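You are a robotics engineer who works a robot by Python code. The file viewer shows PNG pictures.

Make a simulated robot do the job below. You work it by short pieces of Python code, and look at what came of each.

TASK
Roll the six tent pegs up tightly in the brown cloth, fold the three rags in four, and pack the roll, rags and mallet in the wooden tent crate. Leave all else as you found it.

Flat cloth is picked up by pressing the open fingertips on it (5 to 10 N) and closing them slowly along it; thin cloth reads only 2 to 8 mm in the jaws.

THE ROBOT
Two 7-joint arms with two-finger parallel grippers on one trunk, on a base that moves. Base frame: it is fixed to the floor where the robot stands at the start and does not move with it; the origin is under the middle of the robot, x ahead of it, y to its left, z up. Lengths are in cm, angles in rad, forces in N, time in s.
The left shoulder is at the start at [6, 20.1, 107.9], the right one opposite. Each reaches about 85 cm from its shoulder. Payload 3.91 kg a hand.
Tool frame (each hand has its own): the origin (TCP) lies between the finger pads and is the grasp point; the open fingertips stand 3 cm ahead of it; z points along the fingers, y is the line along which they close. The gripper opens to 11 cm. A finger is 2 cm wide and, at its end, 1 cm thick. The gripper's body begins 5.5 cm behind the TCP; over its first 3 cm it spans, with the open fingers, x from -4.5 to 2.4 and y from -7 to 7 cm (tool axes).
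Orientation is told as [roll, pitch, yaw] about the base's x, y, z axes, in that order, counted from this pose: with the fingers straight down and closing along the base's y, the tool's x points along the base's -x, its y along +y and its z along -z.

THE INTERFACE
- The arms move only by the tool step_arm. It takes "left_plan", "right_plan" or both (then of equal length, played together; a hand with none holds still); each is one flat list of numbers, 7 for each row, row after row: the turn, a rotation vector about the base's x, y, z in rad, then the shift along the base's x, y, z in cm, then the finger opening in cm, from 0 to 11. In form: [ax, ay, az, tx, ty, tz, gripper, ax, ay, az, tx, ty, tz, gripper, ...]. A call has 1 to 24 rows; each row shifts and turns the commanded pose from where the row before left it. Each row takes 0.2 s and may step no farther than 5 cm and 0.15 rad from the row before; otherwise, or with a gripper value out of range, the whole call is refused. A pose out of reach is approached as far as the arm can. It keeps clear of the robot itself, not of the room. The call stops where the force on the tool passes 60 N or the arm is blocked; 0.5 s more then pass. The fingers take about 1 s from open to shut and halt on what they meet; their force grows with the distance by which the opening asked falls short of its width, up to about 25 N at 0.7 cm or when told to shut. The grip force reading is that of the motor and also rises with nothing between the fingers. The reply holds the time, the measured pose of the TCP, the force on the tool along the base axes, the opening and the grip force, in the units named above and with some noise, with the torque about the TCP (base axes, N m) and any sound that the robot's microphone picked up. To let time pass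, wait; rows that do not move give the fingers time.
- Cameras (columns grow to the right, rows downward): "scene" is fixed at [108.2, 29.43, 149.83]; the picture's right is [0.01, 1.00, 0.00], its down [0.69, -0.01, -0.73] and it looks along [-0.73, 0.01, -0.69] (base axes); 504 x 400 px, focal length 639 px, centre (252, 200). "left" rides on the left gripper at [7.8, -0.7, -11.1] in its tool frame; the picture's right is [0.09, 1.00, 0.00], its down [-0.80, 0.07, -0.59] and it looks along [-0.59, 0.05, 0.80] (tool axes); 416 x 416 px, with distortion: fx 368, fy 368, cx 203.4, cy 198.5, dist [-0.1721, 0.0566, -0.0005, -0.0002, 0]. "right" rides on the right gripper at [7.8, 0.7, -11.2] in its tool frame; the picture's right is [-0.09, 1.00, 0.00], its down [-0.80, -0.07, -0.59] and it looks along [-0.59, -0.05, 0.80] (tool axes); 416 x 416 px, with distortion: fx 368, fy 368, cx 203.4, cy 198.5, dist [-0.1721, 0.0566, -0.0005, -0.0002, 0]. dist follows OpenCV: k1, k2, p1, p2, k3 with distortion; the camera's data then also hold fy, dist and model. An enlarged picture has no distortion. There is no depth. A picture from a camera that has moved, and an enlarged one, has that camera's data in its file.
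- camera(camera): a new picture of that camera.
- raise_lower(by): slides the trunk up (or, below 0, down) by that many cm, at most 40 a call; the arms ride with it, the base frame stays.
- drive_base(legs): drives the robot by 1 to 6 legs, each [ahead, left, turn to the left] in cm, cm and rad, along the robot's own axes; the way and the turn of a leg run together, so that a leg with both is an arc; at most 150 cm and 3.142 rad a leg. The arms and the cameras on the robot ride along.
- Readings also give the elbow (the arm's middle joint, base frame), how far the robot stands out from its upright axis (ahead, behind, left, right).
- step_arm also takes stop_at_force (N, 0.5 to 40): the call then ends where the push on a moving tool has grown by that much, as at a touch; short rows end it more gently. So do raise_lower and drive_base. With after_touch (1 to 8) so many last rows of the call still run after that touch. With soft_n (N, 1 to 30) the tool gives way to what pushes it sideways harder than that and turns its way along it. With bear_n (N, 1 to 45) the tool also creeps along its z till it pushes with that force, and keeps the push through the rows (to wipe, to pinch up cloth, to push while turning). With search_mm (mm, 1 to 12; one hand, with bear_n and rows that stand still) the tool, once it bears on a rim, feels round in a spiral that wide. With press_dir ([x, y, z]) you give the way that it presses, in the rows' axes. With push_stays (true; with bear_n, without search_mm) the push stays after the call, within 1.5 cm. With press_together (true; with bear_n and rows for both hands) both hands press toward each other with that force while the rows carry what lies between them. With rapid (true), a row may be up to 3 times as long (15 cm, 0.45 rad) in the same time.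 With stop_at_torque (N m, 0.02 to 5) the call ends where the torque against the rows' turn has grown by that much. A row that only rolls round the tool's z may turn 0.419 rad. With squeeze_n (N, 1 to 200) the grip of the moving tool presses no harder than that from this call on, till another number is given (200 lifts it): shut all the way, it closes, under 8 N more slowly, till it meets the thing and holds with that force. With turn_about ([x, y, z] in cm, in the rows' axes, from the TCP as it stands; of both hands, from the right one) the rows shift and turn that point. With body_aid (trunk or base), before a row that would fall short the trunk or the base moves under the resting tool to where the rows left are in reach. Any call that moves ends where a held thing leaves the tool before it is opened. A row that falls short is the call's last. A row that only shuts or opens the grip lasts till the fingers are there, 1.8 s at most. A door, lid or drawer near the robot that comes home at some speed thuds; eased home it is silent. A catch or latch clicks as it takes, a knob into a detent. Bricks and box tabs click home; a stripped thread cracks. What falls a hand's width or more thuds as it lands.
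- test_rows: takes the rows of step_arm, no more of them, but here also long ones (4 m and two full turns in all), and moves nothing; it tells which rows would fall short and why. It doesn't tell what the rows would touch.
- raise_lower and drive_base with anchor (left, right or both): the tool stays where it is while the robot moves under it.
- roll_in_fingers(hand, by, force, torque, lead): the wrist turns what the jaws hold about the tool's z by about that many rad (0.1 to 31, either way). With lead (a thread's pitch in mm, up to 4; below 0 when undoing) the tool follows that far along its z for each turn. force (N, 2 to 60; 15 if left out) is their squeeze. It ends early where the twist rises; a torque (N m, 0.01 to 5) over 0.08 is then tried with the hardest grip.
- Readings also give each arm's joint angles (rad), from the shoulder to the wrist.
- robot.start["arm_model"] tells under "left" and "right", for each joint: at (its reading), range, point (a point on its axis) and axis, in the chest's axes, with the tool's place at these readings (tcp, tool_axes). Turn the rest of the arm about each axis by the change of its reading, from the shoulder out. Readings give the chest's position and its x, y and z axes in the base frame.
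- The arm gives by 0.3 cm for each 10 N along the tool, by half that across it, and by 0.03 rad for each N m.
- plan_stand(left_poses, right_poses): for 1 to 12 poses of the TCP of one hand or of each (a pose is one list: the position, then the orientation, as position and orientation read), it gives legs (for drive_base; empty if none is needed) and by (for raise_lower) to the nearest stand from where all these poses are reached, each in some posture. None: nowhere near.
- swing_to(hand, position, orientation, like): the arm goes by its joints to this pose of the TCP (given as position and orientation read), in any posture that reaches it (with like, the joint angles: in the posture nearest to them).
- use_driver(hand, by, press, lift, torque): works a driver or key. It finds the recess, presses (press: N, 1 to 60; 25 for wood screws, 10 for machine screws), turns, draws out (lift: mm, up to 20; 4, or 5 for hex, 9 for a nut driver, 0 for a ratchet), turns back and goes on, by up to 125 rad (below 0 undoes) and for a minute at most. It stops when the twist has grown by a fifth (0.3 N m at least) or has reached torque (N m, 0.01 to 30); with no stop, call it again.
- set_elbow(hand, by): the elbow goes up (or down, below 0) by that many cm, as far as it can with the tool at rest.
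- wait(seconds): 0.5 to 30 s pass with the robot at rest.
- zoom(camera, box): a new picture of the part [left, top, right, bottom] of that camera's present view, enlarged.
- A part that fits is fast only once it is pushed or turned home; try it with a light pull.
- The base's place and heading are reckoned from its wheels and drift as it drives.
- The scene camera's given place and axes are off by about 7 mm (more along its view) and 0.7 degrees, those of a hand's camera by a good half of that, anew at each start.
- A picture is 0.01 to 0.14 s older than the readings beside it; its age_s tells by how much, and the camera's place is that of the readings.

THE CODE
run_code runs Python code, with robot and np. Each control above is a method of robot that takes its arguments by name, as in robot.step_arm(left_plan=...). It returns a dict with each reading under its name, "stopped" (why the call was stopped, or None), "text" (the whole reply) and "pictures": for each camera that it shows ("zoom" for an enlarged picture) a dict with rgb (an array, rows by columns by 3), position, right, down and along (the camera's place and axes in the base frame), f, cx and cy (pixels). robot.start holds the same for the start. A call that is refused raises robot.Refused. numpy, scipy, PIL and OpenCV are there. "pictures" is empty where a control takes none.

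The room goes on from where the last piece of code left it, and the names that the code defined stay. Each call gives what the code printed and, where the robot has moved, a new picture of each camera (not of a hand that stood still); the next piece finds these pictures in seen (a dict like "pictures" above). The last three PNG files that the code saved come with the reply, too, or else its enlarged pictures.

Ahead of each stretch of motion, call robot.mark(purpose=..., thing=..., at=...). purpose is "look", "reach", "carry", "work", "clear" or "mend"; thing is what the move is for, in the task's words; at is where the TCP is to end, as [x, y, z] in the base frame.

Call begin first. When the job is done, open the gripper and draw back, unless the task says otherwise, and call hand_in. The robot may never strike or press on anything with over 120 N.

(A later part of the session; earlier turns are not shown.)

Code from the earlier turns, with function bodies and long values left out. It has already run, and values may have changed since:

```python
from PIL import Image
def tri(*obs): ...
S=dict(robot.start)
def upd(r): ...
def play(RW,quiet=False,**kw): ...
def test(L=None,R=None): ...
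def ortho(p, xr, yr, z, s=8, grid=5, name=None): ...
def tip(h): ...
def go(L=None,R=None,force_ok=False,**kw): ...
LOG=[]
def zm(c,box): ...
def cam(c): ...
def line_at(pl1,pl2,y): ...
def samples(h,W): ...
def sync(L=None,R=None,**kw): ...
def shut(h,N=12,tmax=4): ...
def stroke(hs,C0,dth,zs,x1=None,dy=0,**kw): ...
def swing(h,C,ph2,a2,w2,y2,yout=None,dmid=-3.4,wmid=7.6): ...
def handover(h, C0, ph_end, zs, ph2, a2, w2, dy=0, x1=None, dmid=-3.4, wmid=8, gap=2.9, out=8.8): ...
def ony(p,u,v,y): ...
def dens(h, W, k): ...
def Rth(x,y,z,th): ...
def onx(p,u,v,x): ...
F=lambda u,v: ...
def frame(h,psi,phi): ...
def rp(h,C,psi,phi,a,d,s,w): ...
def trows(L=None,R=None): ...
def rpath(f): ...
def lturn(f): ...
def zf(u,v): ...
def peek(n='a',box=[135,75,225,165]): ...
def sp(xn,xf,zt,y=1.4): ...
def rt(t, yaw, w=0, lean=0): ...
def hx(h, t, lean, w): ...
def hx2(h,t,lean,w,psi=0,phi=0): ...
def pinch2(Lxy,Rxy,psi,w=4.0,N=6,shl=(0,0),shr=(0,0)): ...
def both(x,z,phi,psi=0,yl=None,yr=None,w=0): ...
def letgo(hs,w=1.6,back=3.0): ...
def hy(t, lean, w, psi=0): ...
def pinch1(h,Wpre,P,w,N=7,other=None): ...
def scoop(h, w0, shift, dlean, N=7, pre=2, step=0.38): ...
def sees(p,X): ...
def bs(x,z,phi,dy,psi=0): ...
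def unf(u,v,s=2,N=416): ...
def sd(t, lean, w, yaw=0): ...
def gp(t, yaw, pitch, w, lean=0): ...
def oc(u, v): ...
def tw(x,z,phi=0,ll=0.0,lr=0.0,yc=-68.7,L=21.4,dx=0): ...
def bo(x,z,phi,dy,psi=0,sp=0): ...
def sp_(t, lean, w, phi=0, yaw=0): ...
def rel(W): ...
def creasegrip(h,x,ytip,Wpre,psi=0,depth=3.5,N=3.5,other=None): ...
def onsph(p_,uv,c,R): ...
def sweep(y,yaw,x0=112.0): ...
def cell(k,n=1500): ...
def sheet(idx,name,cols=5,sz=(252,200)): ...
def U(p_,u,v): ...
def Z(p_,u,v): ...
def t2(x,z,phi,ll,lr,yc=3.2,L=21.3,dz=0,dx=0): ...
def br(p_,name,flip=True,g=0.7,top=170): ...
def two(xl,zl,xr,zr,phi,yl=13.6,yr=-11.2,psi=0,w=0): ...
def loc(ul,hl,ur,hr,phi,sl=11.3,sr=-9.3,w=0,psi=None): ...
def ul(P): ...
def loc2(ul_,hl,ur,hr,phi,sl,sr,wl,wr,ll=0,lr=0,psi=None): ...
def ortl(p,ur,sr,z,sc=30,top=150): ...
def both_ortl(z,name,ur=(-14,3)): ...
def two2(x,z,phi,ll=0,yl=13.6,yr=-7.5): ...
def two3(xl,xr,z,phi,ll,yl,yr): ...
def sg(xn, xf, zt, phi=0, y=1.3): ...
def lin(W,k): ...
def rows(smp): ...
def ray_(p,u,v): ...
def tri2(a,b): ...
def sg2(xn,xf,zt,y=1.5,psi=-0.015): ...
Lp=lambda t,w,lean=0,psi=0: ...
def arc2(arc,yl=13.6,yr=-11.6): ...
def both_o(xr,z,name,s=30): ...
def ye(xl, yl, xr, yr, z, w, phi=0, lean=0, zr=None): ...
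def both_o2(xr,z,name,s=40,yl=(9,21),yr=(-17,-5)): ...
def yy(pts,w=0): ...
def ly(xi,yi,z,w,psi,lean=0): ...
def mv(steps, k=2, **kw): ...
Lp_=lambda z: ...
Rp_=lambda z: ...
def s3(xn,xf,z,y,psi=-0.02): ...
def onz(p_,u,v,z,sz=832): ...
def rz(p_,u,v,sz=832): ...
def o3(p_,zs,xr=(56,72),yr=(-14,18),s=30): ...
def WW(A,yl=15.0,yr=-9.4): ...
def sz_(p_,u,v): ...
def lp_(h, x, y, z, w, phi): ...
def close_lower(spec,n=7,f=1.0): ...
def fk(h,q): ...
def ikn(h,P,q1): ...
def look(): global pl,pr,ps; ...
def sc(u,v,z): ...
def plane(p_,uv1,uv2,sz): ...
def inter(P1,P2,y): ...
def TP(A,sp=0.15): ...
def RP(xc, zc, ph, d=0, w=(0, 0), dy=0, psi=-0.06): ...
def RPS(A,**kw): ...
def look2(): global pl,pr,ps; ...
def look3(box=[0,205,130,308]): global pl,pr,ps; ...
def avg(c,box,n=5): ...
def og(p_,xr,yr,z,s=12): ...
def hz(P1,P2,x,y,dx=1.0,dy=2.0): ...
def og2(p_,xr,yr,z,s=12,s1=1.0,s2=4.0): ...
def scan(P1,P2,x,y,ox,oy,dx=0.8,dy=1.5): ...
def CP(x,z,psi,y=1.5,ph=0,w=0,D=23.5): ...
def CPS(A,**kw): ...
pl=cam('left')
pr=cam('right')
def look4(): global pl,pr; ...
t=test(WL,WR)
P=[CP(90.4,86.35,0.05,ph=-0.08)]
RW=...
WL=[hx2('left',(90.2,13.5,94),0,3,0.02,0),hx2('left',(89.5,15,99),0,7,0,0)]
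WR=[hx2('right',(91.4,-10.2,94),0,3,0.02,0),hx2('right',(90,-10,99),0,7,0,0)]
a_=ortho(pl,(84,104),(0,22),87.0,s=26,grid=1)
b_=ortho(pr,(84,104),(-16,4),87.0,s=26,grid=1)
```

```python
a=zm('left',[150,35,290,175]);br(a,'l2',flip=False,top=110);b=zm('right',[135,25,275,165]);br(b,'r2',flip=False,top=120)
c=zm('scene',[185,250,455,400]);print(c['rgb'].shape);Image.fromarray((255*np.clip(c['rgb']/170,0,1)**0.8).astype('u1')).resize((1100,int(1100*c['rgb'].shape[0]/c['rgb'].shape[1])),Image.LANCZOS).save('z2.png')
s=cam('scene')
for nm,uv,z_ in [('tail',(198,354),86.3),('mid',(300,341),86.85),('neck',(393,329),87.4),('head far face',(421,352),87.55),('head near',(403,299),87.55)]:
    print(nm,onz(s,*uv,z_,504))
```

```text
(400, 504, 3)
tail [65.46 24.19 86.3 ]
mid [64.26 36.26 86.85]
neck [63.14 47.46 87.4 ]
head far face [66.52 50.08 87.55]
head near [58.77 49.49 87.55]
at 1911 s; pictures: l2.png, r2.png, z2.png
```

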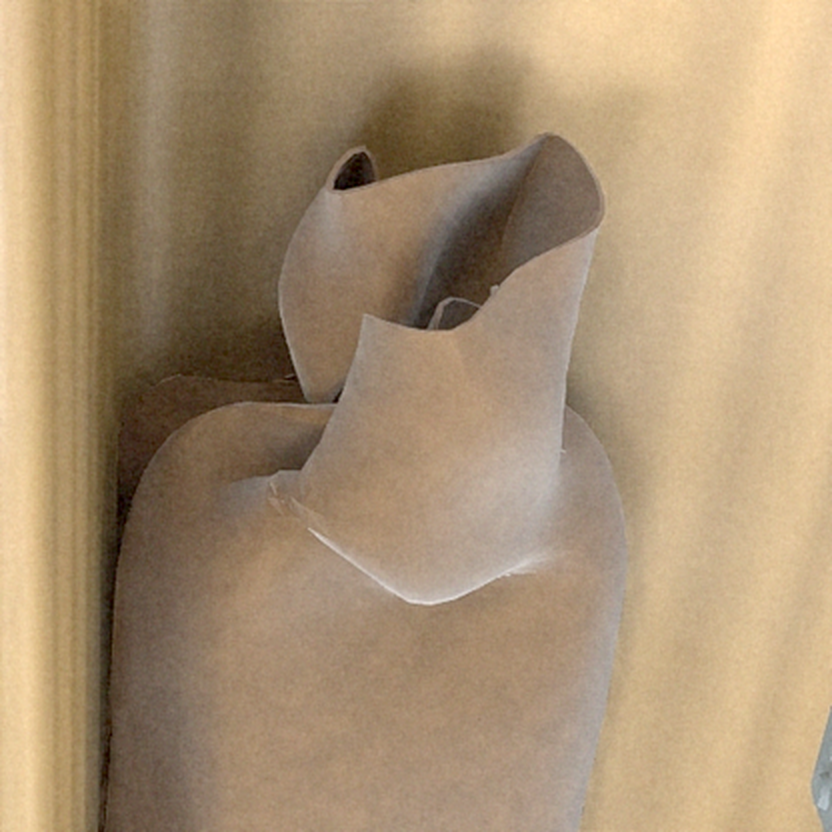

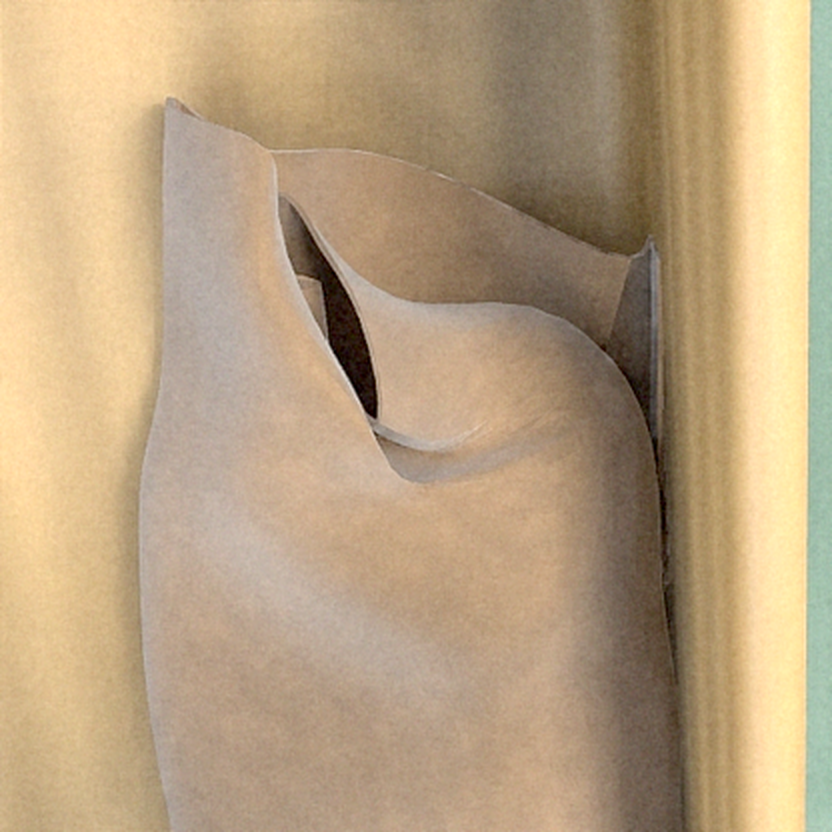

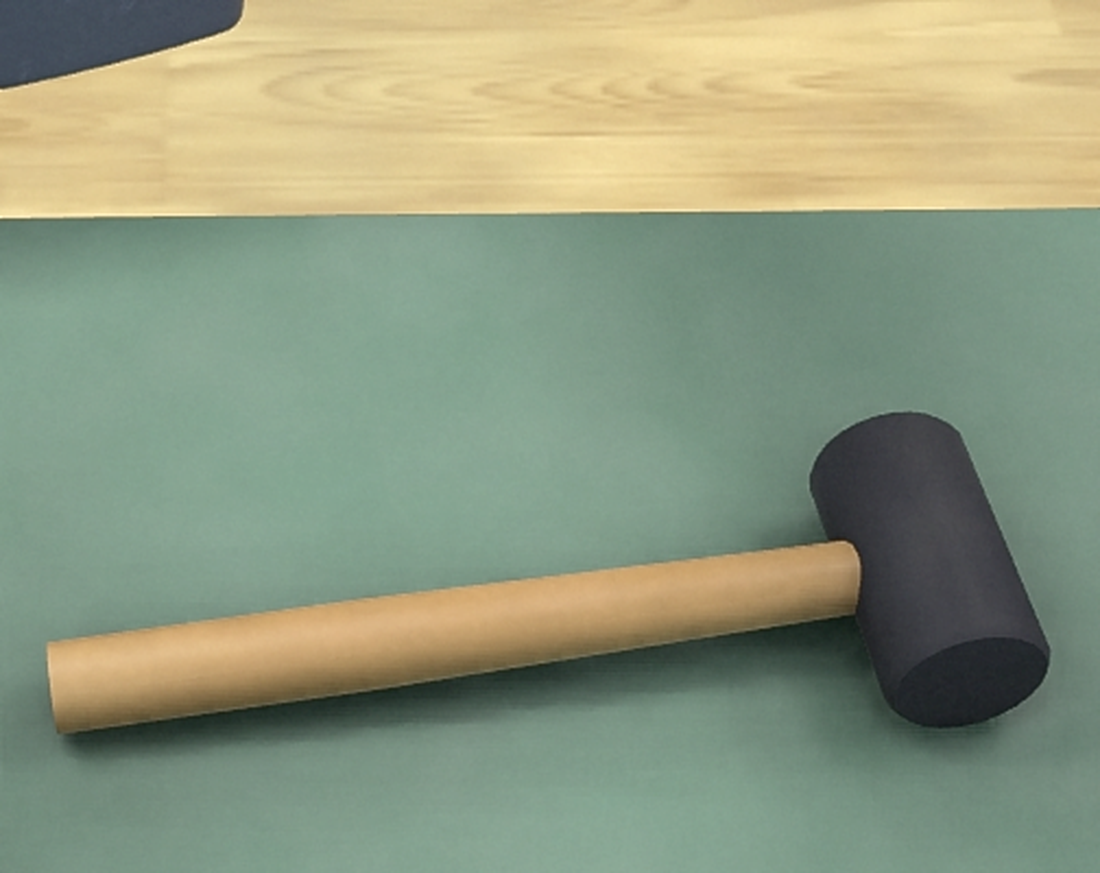

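```python
robot.mark(purpose='reach',thing='mallet',at=[63.1,44.3,96.0])
WL=[hx2('left',(76,33,100),0,6.5,0.05,0),hx2('left',(64.5,43.5,96.5),0,6,0.1,0),hx2('left',(63.1,44.3,93),0,6,0.1,0)]
WR=[hx2('right',(86,-11,103),0,7,0,-0.3),hx2('right',(83,-12,105),0,9,0,-0.55),hx2('right',(82,-12,105.5),0,10,0,-0.62)]
t=test(WL,WR)
if 'every row is in reach' in t['text']:
    go(WL,WR,v=3.2,w=0.1)
look4()
br(pr,'r',flip=False,top=170)
ortho(pl,(55,72),(28,54),87.3,s=32,grid=1).save('o.png')
```

```text
every row is in reach
left p [63.01, 44.26, 96.01] o [-0.002, -0.002, -1.475] F [0.2, 1.0, 0.2] w 6.06 gf 0.1
right p [80.16, -12.05, 107.86] o [-0.621, 0.005, 1.569] F [0.6, -0.2, -0.5] w 10.0 gf 0.0
  > left joints allow a turn about the tool's z of: [1.571, -6.109]
  > right joints allow a turn about the tool's z of: [2.443, -4.363]
  > stops so far: 2, the hardest at 65 N
[63.005 44.253 93.01 ] [ 81.906 -12.065 105.42 ]
at 1915 s; pictures: scene, right, left, l.png, r.png, o.png
```

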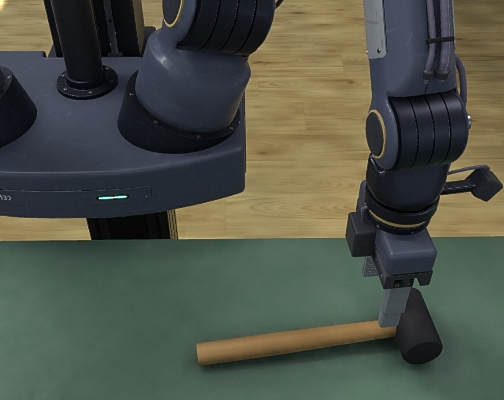

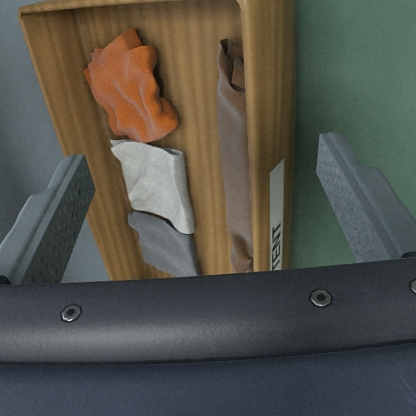

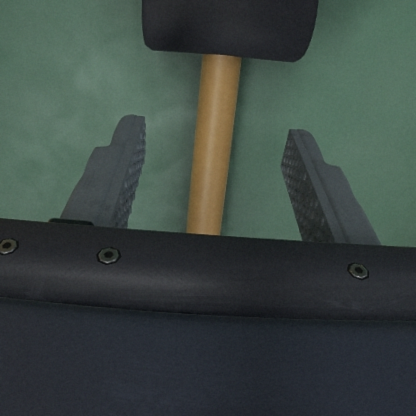

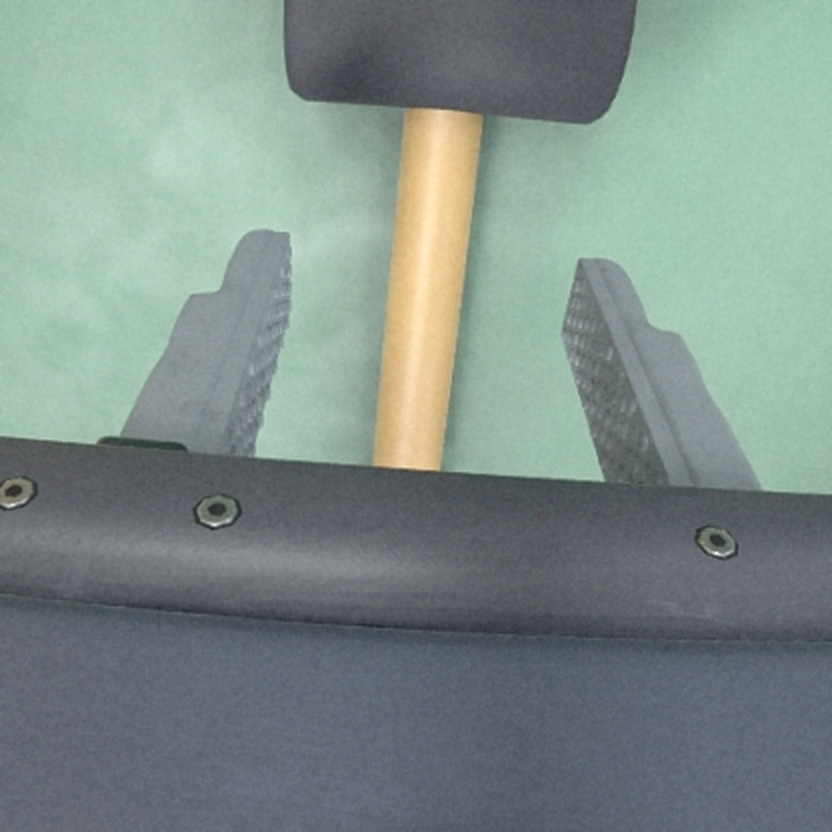

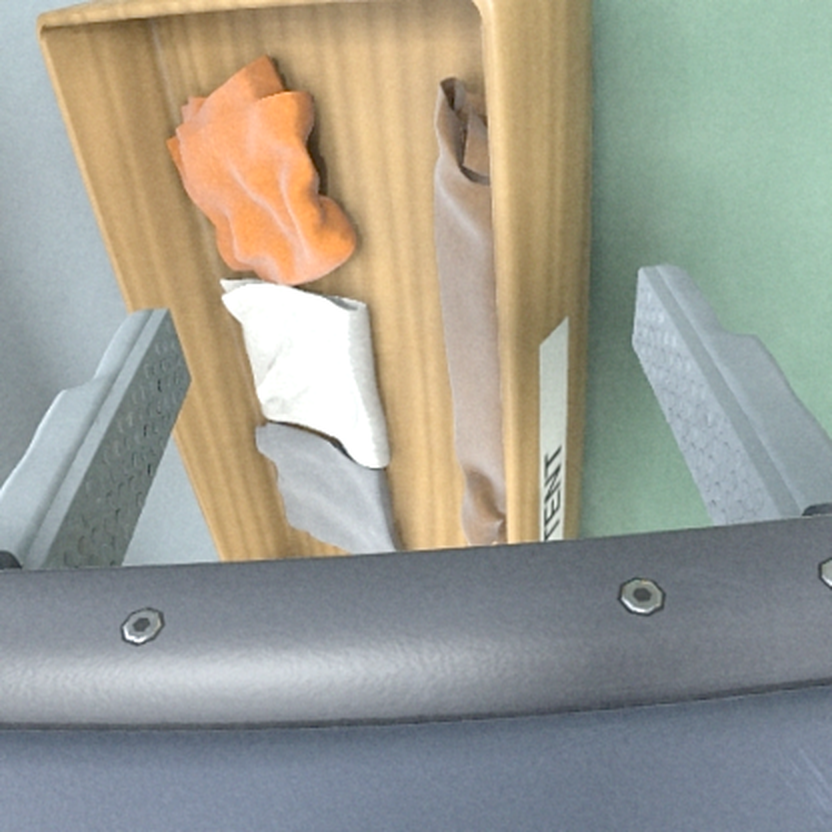

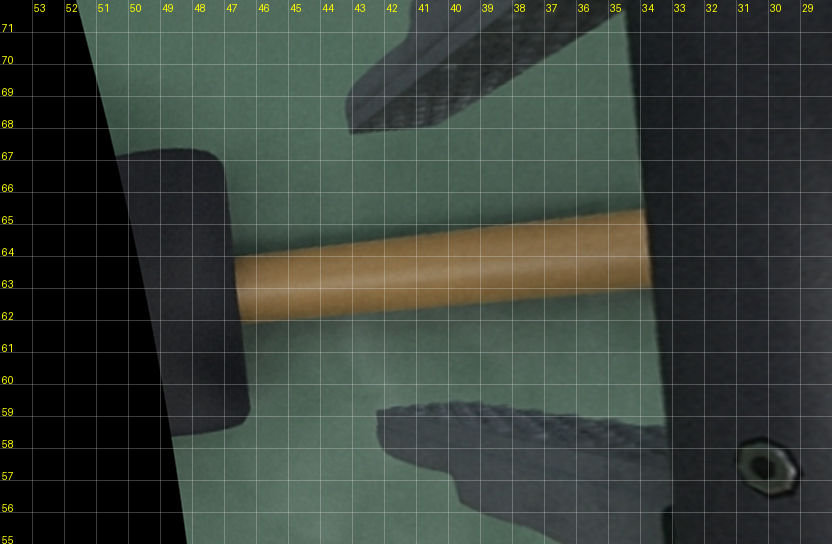

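```python
b=zm('right',[60,15,210,165]);br(b,'r2',flip=False,top=200)
b2=zm('right',[85,130,235,280]);br(b2,'r3',flip=False,top=230)
o1=np.array(ortho(b,(96,116),(-16,4),86.5,s=28,grid=2));o2=np.array(ortho(b2,(96,116),(0,30),86.5,s=28,grid=2))
Image.fromarray(np.hstack([o2,o1])).save('o.png')
```

```text
at 1915 s; pictures: r2.png, r3.png, o.png
```

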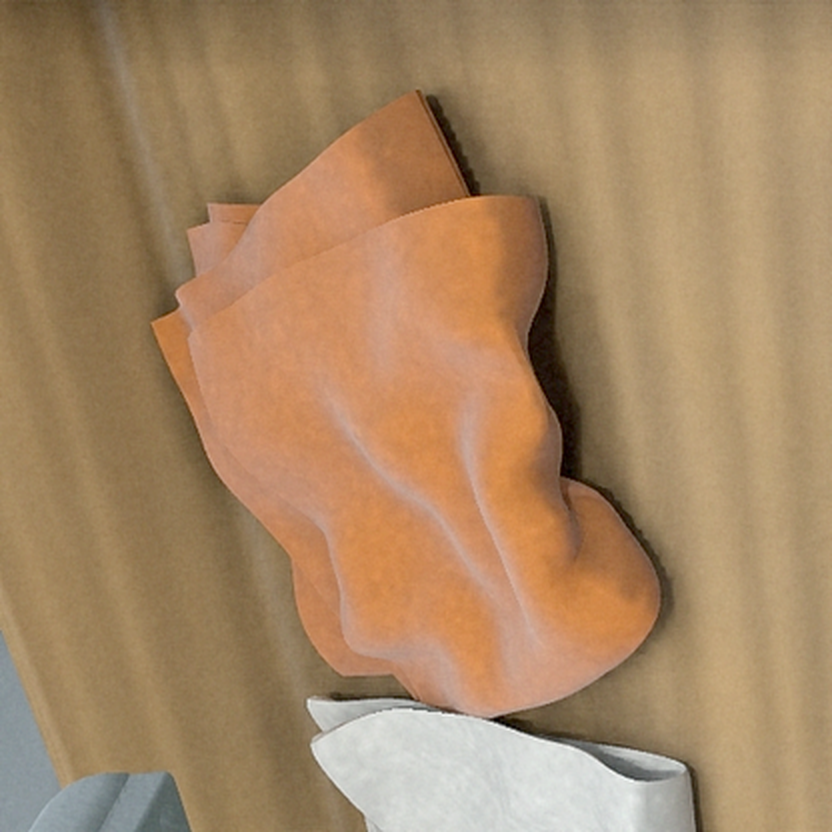

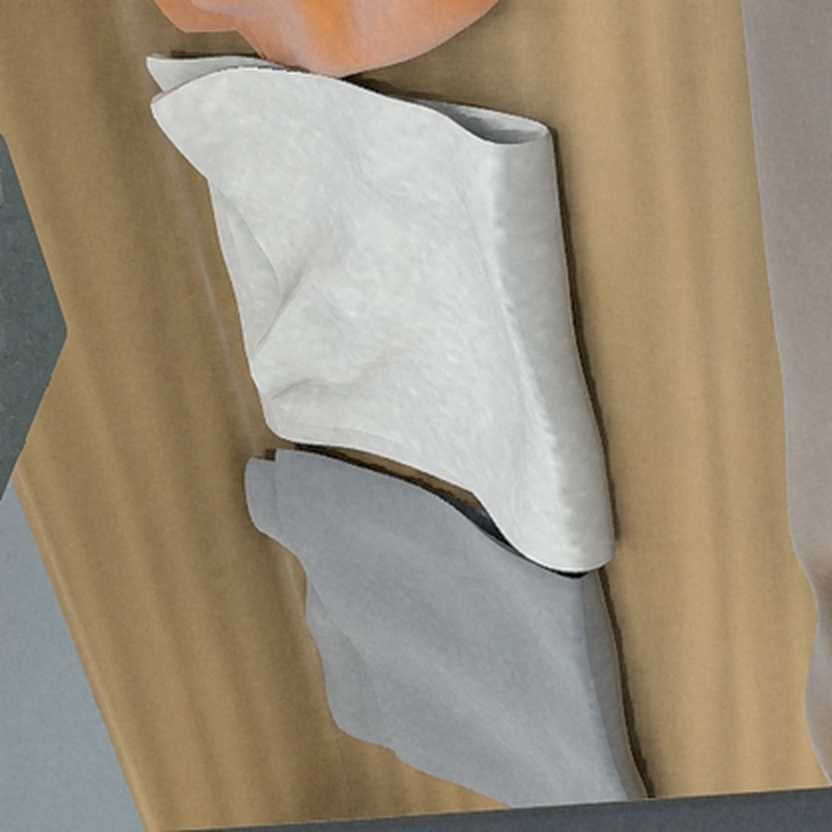

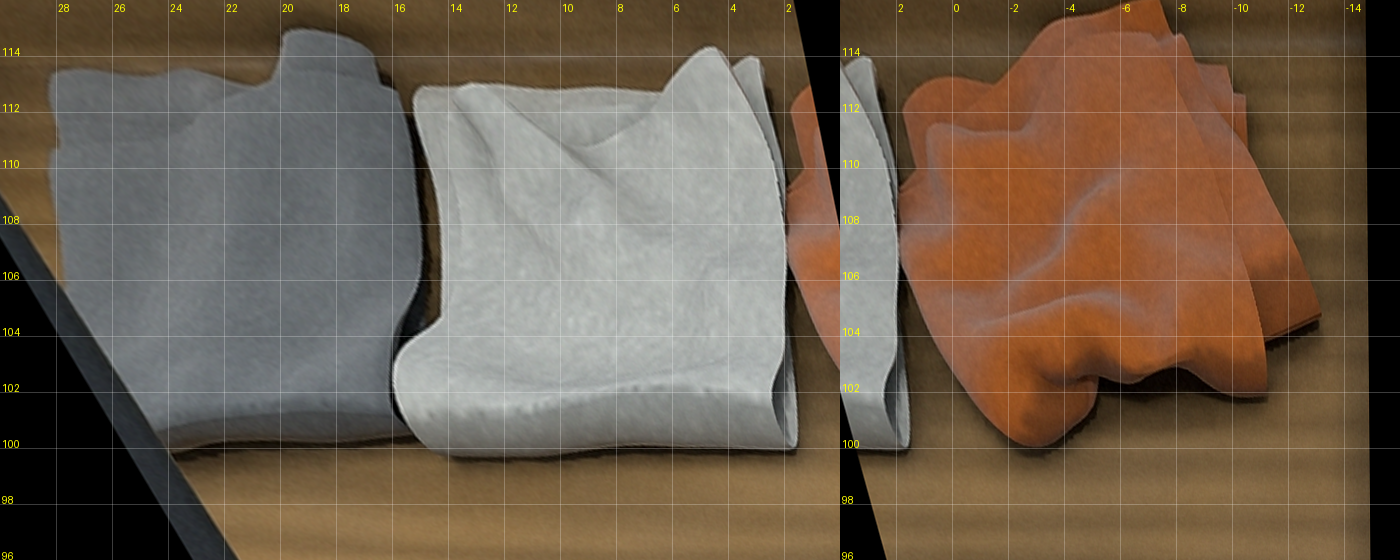

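```python
robot.mark(purpose='reach',thing='mallet',at=[63.1,44.9,88.7])
go([hx2('left',(63.1,44.9,90.5),0,5,0.1,0),hx2('left',(63.1,44.9,85.75),0,4.4,0.1,0)],None,v=1.6,quiet=True)
r=play({'left':[[0,0,0,0,0,0,0],[0]*7]},squeeze_n=200)
if S['left_grasp_force']>18 and 1.7<S['left_gripper_width']<2.7:
    robot.mark(purpose='carry',thing='mallet',at=[63.5,44.5,92])
    go([hx2('left',(63.3,44.7,89.0),0,0,0.1,0)],None,v=0.9)
print(S['left_moment'])
pl=cam('left');br(pl,'l',flip=False)
```

```text
left p [63.11, 44.9, 88.76] o [0.005, 0.002, -1.47] F [0.1, 1.9, 0.7] w 2.09 gf 24.8
  > left joints allow a turn about the tool's z of: [1.92, -6.109]
  > stops so far: 2, the hardest at 65 N
left p [63.3, 44.7, 91.97] o [0.002, 0.002, -1.468] F [0.4, 1.1, -2.4] w 2.09 gf 25.1
  > left joints allow a turn about the tool's z of: [1.745, -6.109]
  > stops so far: 2, the hardest at 65 N
[-0.12, 0.05, 0.03]
at 1918 s; pictures: scene, left, l.png
```

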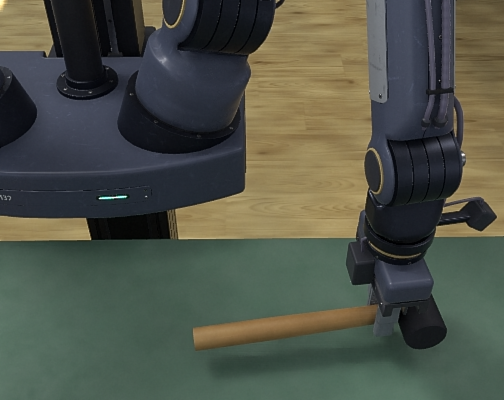

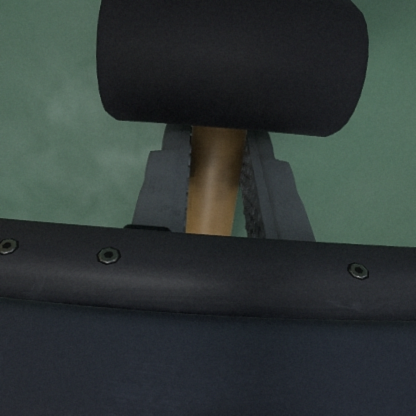

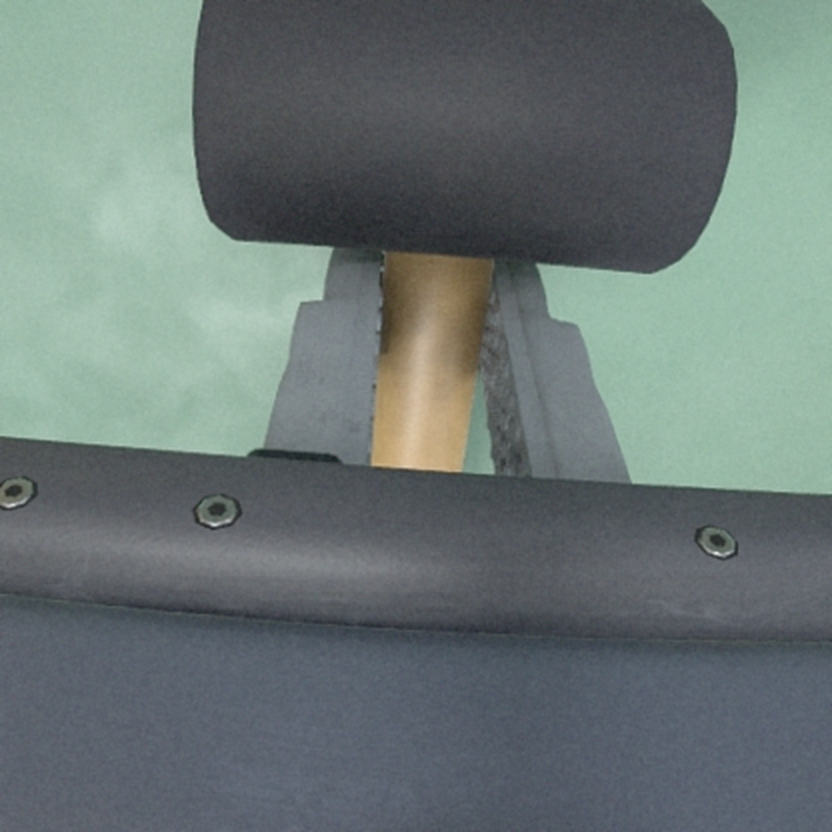

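```python
robot.mark(purpose='carry',thing='mallet',at=[94.4,24.6,89.6])
WL=[hx2('left',(68,41,95.5),0,0,0.09,0),hx2('left',(82,29.5,97.3),0,0,0.06,0),hx2('left',(93.3,25,97),0,0,0.04,0),hx2('left',(94.4,24.5,95.2),0,0,0.04,0)]
t=test(WL+[hx2('left',(94.4,24.5,86.5),0,0,0.04,0)],None)
if 'every row is in reach' in t['text']:
    go(WL,None,v=2.2,w=0.08)
pl=cam('left');br(pl,'l',flip=False);pr=cam('right');br(pr,'r',flip=False)
ortho(pl,(84,106),(0,36),86.5,s=26,grid=2).save('o.png')
```

```text
every row is in reach
left p [94.4, 24.43, 98.28] o [-0.002, -0.002, -1.526] F [0.2, 1.2, -2.4] w 2.09 gf 25.7
  > left joints allow a turn about the tool's z of: [1.745, -4.712]
  > stops so far: 2, the hardest at 65 N
at 1923 s; pictures: scene, left, l.png, r.png, o.png
```

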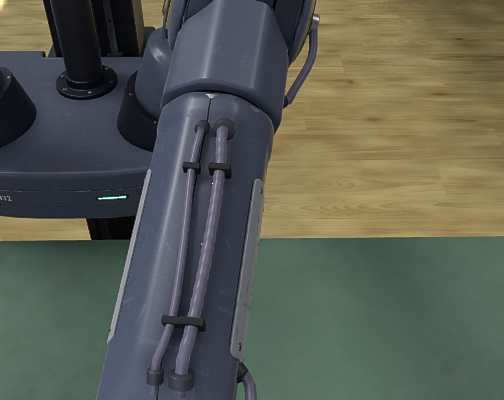

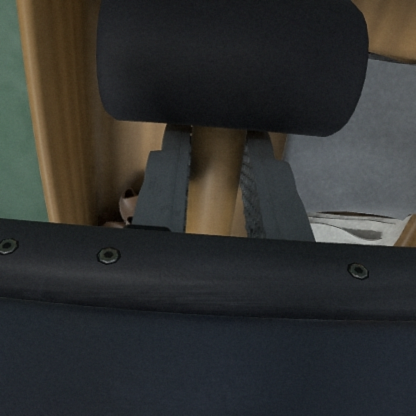

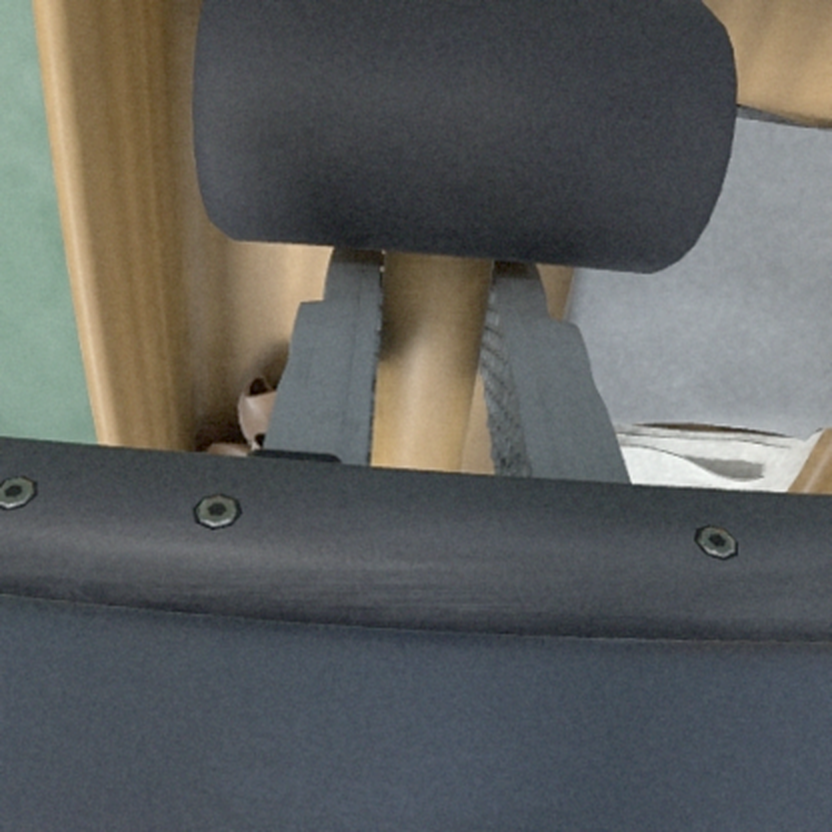

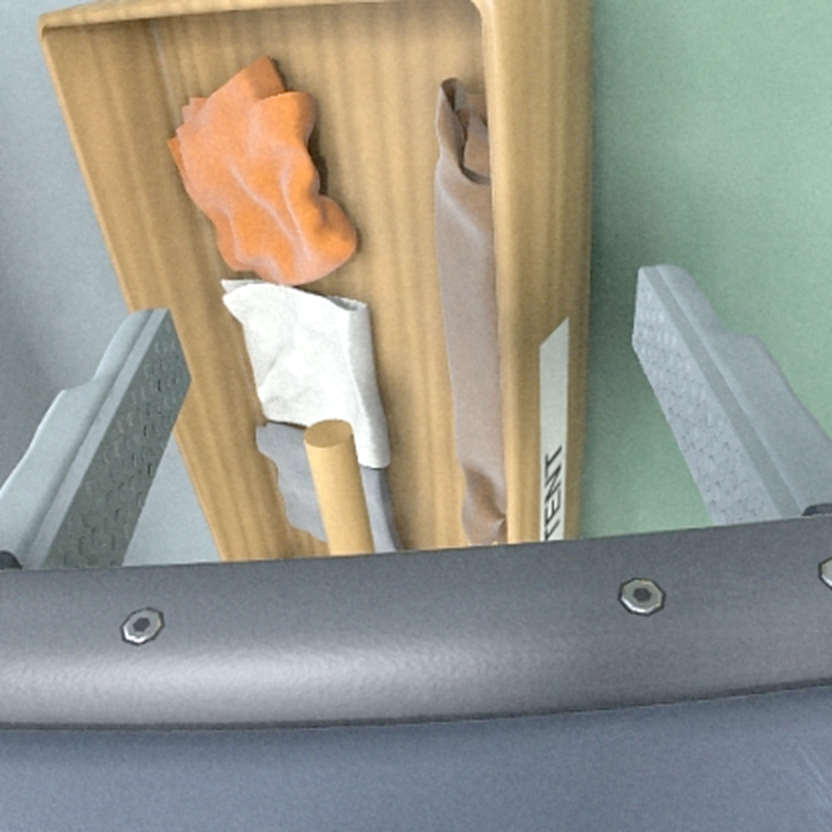

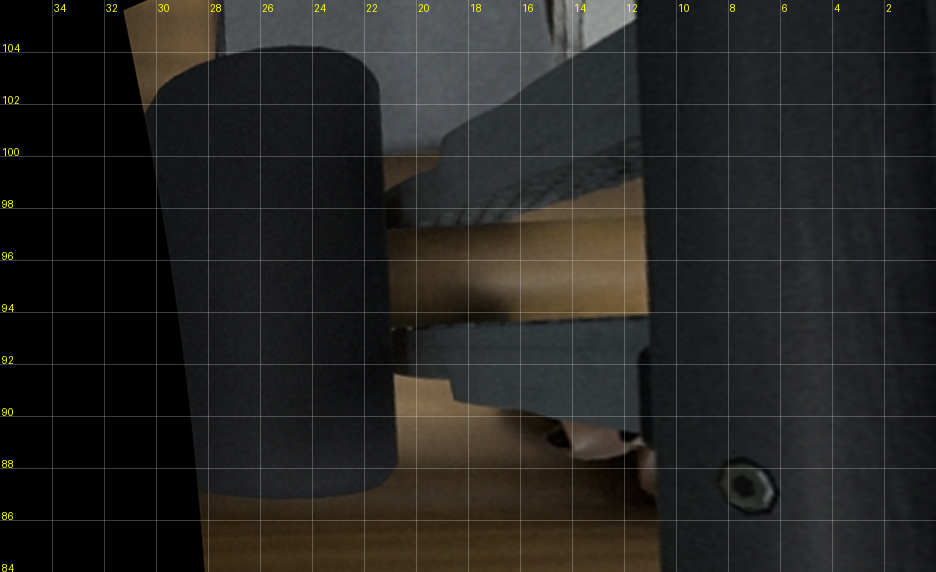

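```python
go([hx2('left',(94.45,24.3,88.0),0,0,0.045,0)],None,v=1.0,stop_at_force=4,quiet=True)
print(tip('left'),S['left_contact_force'])
if tip('left')[2]<88.4:
    go([hx2('left',(94.45,24.3,86.25),0,0,0.045,0)],None,v=0.25,stop_at_force=3)
r=upd(robot.wait(seconds=0.5));print(tip('left'),S['left_contact_force'],S['left_moment'])
pl=cam('left');br(pl,'l',flip=False);pr=cam('right');br(pr,'r',flip=False)
```

```text
[94.554 24.29  88.02 ] [0.3, 0.9, -2.1]
left p [94.5, 24.31, 89.58] o [-0.002, -0.002, -1.527] F [0.3, 1.0, -2.1] w 2.09 gf 24.8
STOPPED: stopped in row 8 (left hand): the force on the tool changed by as much as was asked; the commanded pose now lies on the row's line, as far along as the tool got
  > left joints allow a turn about the tool's z of: [1.745, -4.712]
  > stops so far: 2, the hardest at 65 N
  > stopped in row 8 (left hand): the force on the tool changed by as much as was asked; the commanded pose now lies on the row's line, as far along as the tool got
[94.504 24.32  86.59 ] [0.2, 0.9, -2.0] [-0.1, 0.03, 0.03]
at 1929 s; pictures: scene, left, l.png, r.png
```

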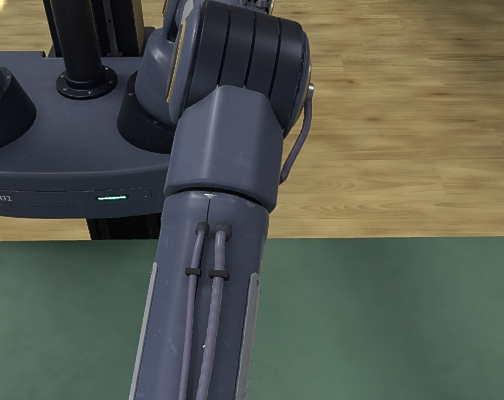

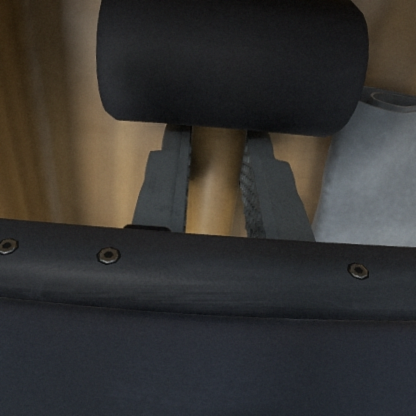

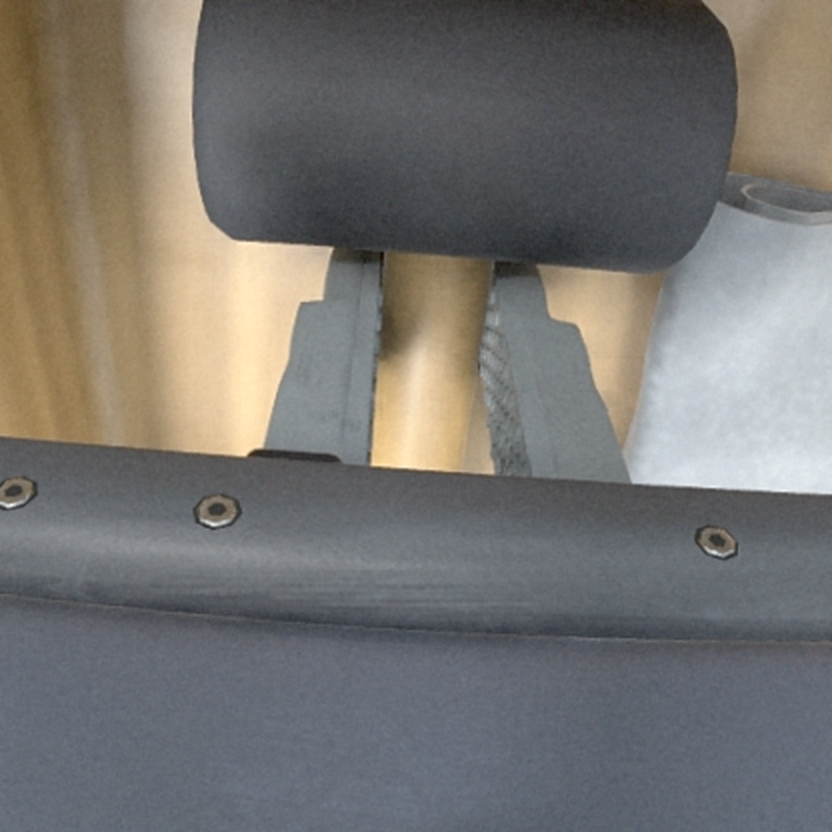

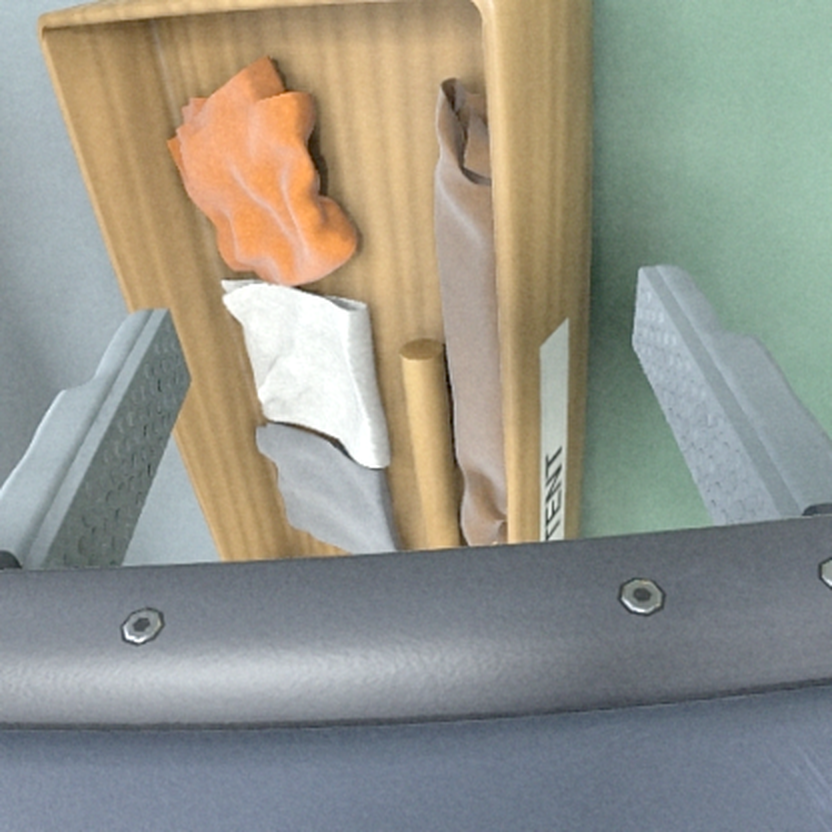

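```python
robot.mark(purpose='clear',thing='mallet',at=[81,27,108])
play({'left':[[0,0,0,0,0,-0.06,2.09],[0,0,0,0,0,0,3.2],[0,0,0,0,0,0,4.2],[0,0,0,0,0,0,4.2]]},quiet=True)
WL=[hx2('left',(94.3,24.2,94),0,4.6,0.045,0),hx2('left',(91,25,101),0,8,0.02,-0.15),hx2('left',(84,27,106),0,10.5,0,-0.5)]
t=test(WL,None)
if 'every row is in reach' in t['text']:
    go(WL,None,v=2.2,w=0.09)
pl=cam('left');br(pl,'l',flip=False);pr=cam('right');br(pr,'r',flip=False)
```

```text
every row is in reach
left p [82.63, 26.95, 108.65] o [0.503, -0.005, -1.569] F [2.2, 0.6, -0.5] w 10.47 gf 0.0
  > left joints allow a turn about the tool's z of: [2.269, -5.411]
  > stops so far: 2, the hardest at 65 N
at 1933 s; pictures: scene, left, l.png, r.png
```

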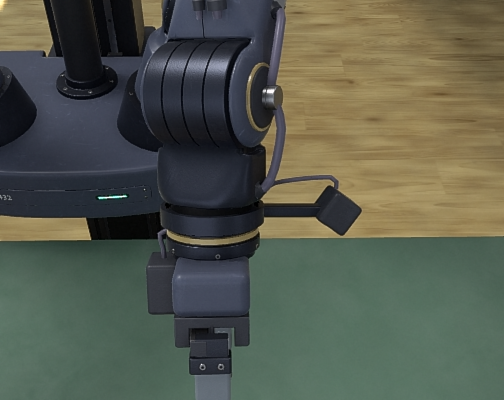

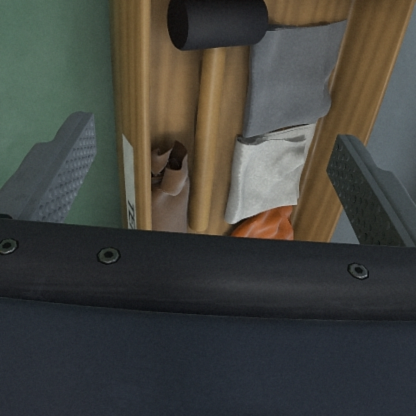

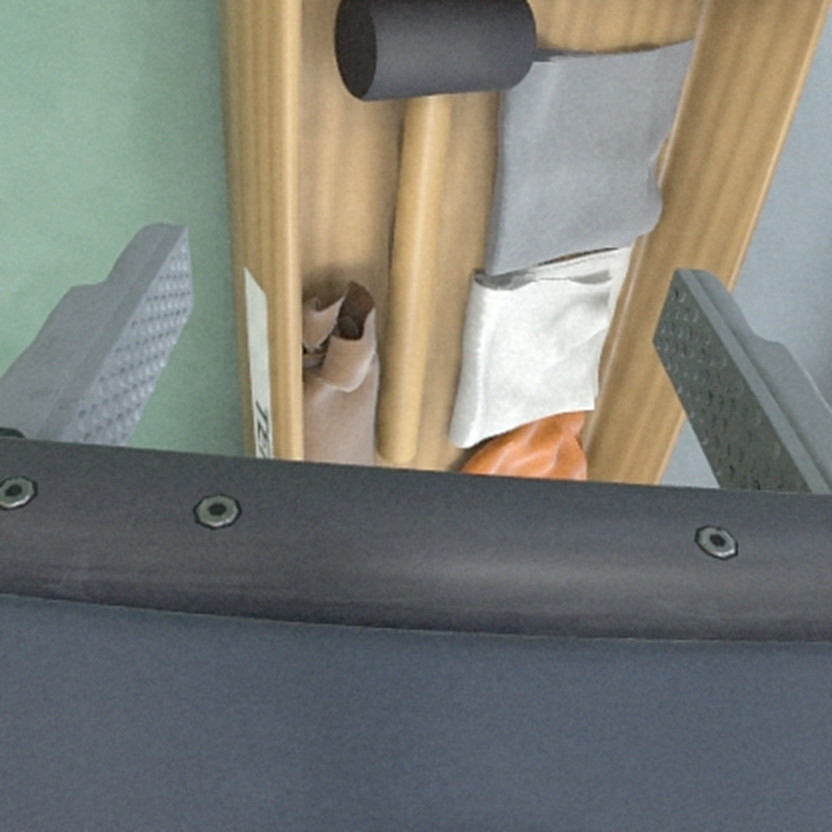

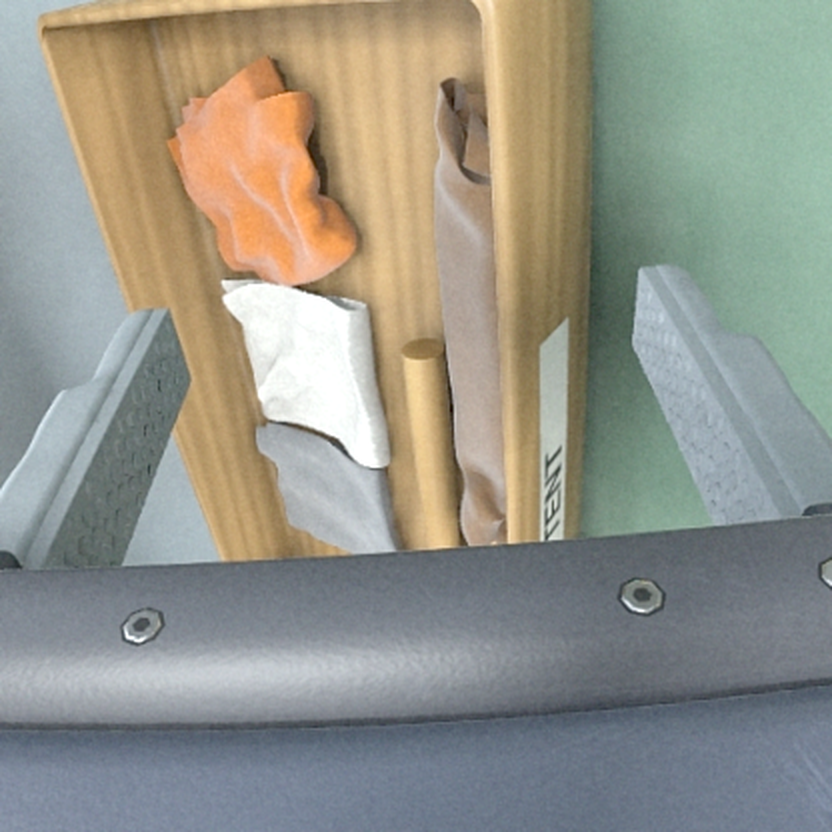

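```python
R_=[(t_,p_) for c_,t_,p_ in LOG if c_=='right' and abs(p_['f']-368)<1 and t_>1890]
print([t_ for t_,p_ in R_])
p96=[p_ for t_,p_ in R_ if 1895<t_<1897.5][-1];p11=[p_ for t_,p_ in R_ if 1910<t_<1912.5][-1]
print('top corner',tri(rz(pr,312,94),rz(p96,75,186),rz(p11,80,147)))
print('notch',tri(rz(pr,320,192),rz(p96,122,340),rz(p11,120,288)))
print('bulge',tri(rz(pr,357,240),rz(p96,198,395)))
print('ridge',tri(rz(pr,282,170),rz(p96,68,330),rz(p11,68,275)))
b=zm('right',[190,20,290,280]);br(b,'r2',flip=False,top=150)
a=zm('left',[130,0,360,240]);br(a,'l2',flip=False,top=150)
```

```text
[1890.5, 1896.0, 1898.6, 1901.0, 1903.1, 1910.6, 1914.5, 1922.6, 1928.6, 1933.2]
top corner (array([102.264, -11.004,  86.06 ]), [0.05, 0.05, 0.05])
notch (array([101.955,  -5.505,  86.998]), [0.07, 0.01, 0.08])
bulge (array([99.758, -2.845, 86.866]), [0.05, 0.05])
ridge (array([102.761,  -7.278,  88.939]), [0.2, 0.1, 0.15])
at 1933 s; pictures: r2.png, l2.png
```

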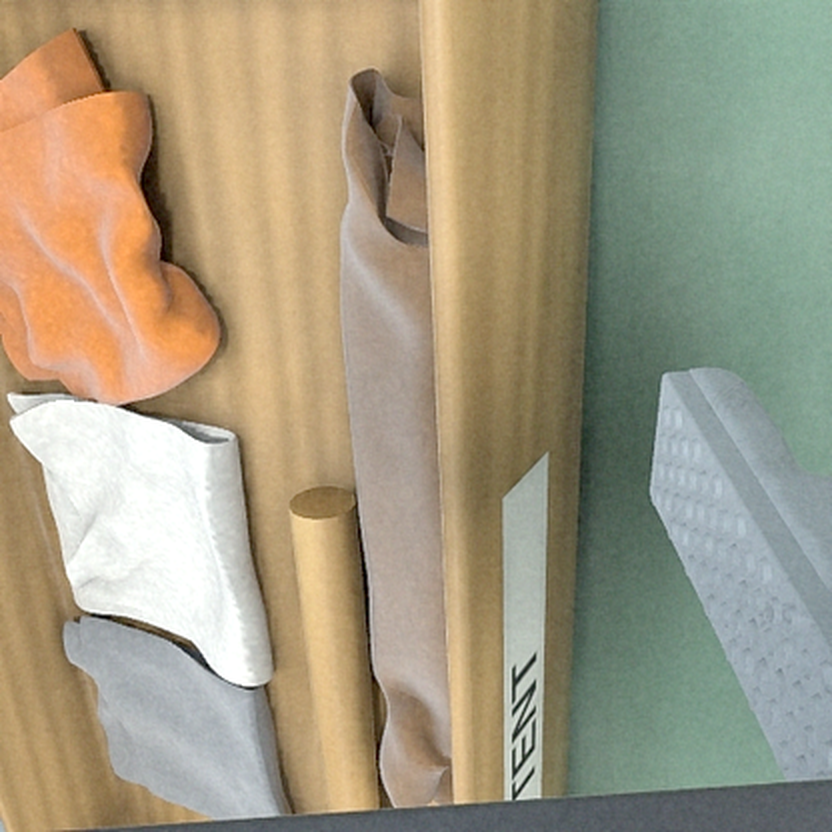

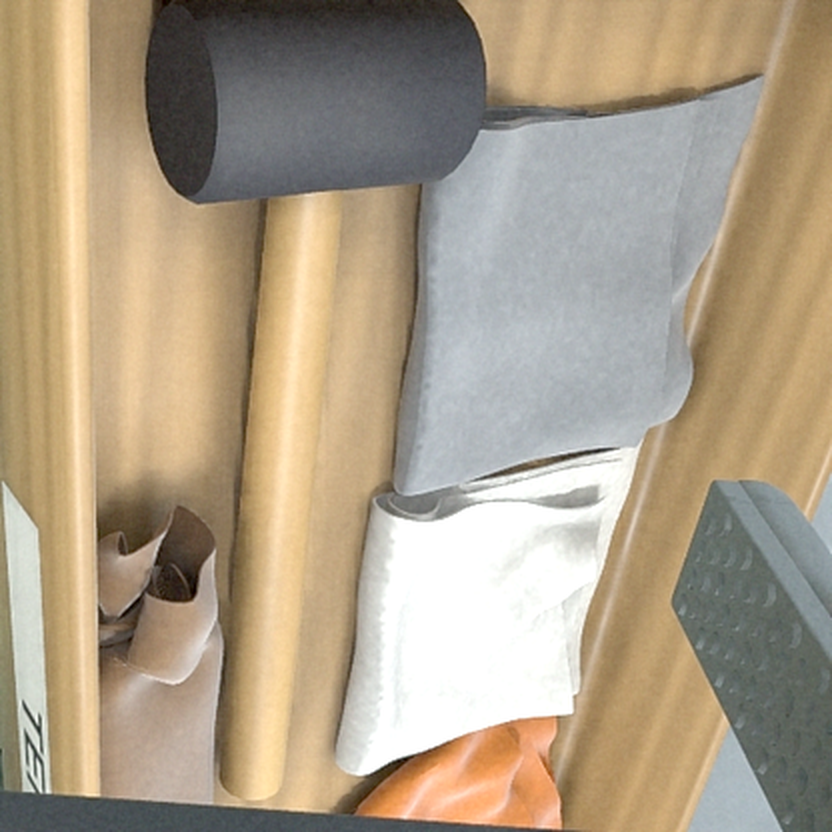

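```python
robot.mark(purpose='reach',thing='orange rag, top corner',at=[102.3,-10.3,92.5])
WR=[hx2('right',(95,-10.8,99.5),0.08,4,0,-0.52),hx2('right',(102.5,-10.7,93),0.15,0,0,-0.47),hx2('right',(103.6,-10.7,89.8),0.15,0,0,-0.47)]
t=test(None,WR+[hx2('right',(103.8,-10.7,86.5),0.15,0,0,-0.47),hx2('right',(104.5,-12.9,86.5),0.15,0,0,-0.47)])
if 'every row is in reach' in t['text']:
    go(None,WR,v=2.0,w=0.08,stop_at_force=None) if False else go(None,WR,v=2.0,w=0.08)
pr=cam('right');br(pr,'r',flip=False,top=190)
ortho(pr,(97,115),(-17,3),86.2,s=40,grid=1).save('o.png')
print(tip('right'))
```

```text
every row is in reach
right p [102.25, -10.17, 92.46] o [-0.476, 0.134, 1.503] F [0.3, 0.2, -0.6] w 0.0 gf 19.8
  > right joints allow a turn about the tool's z of: [1.745, -4.538]
  > stops so far: 2, the hardest at 65 N
[103.597 -10.619  89.817]
at 1937 s; pictures: scene, right, r.png, o.png
```

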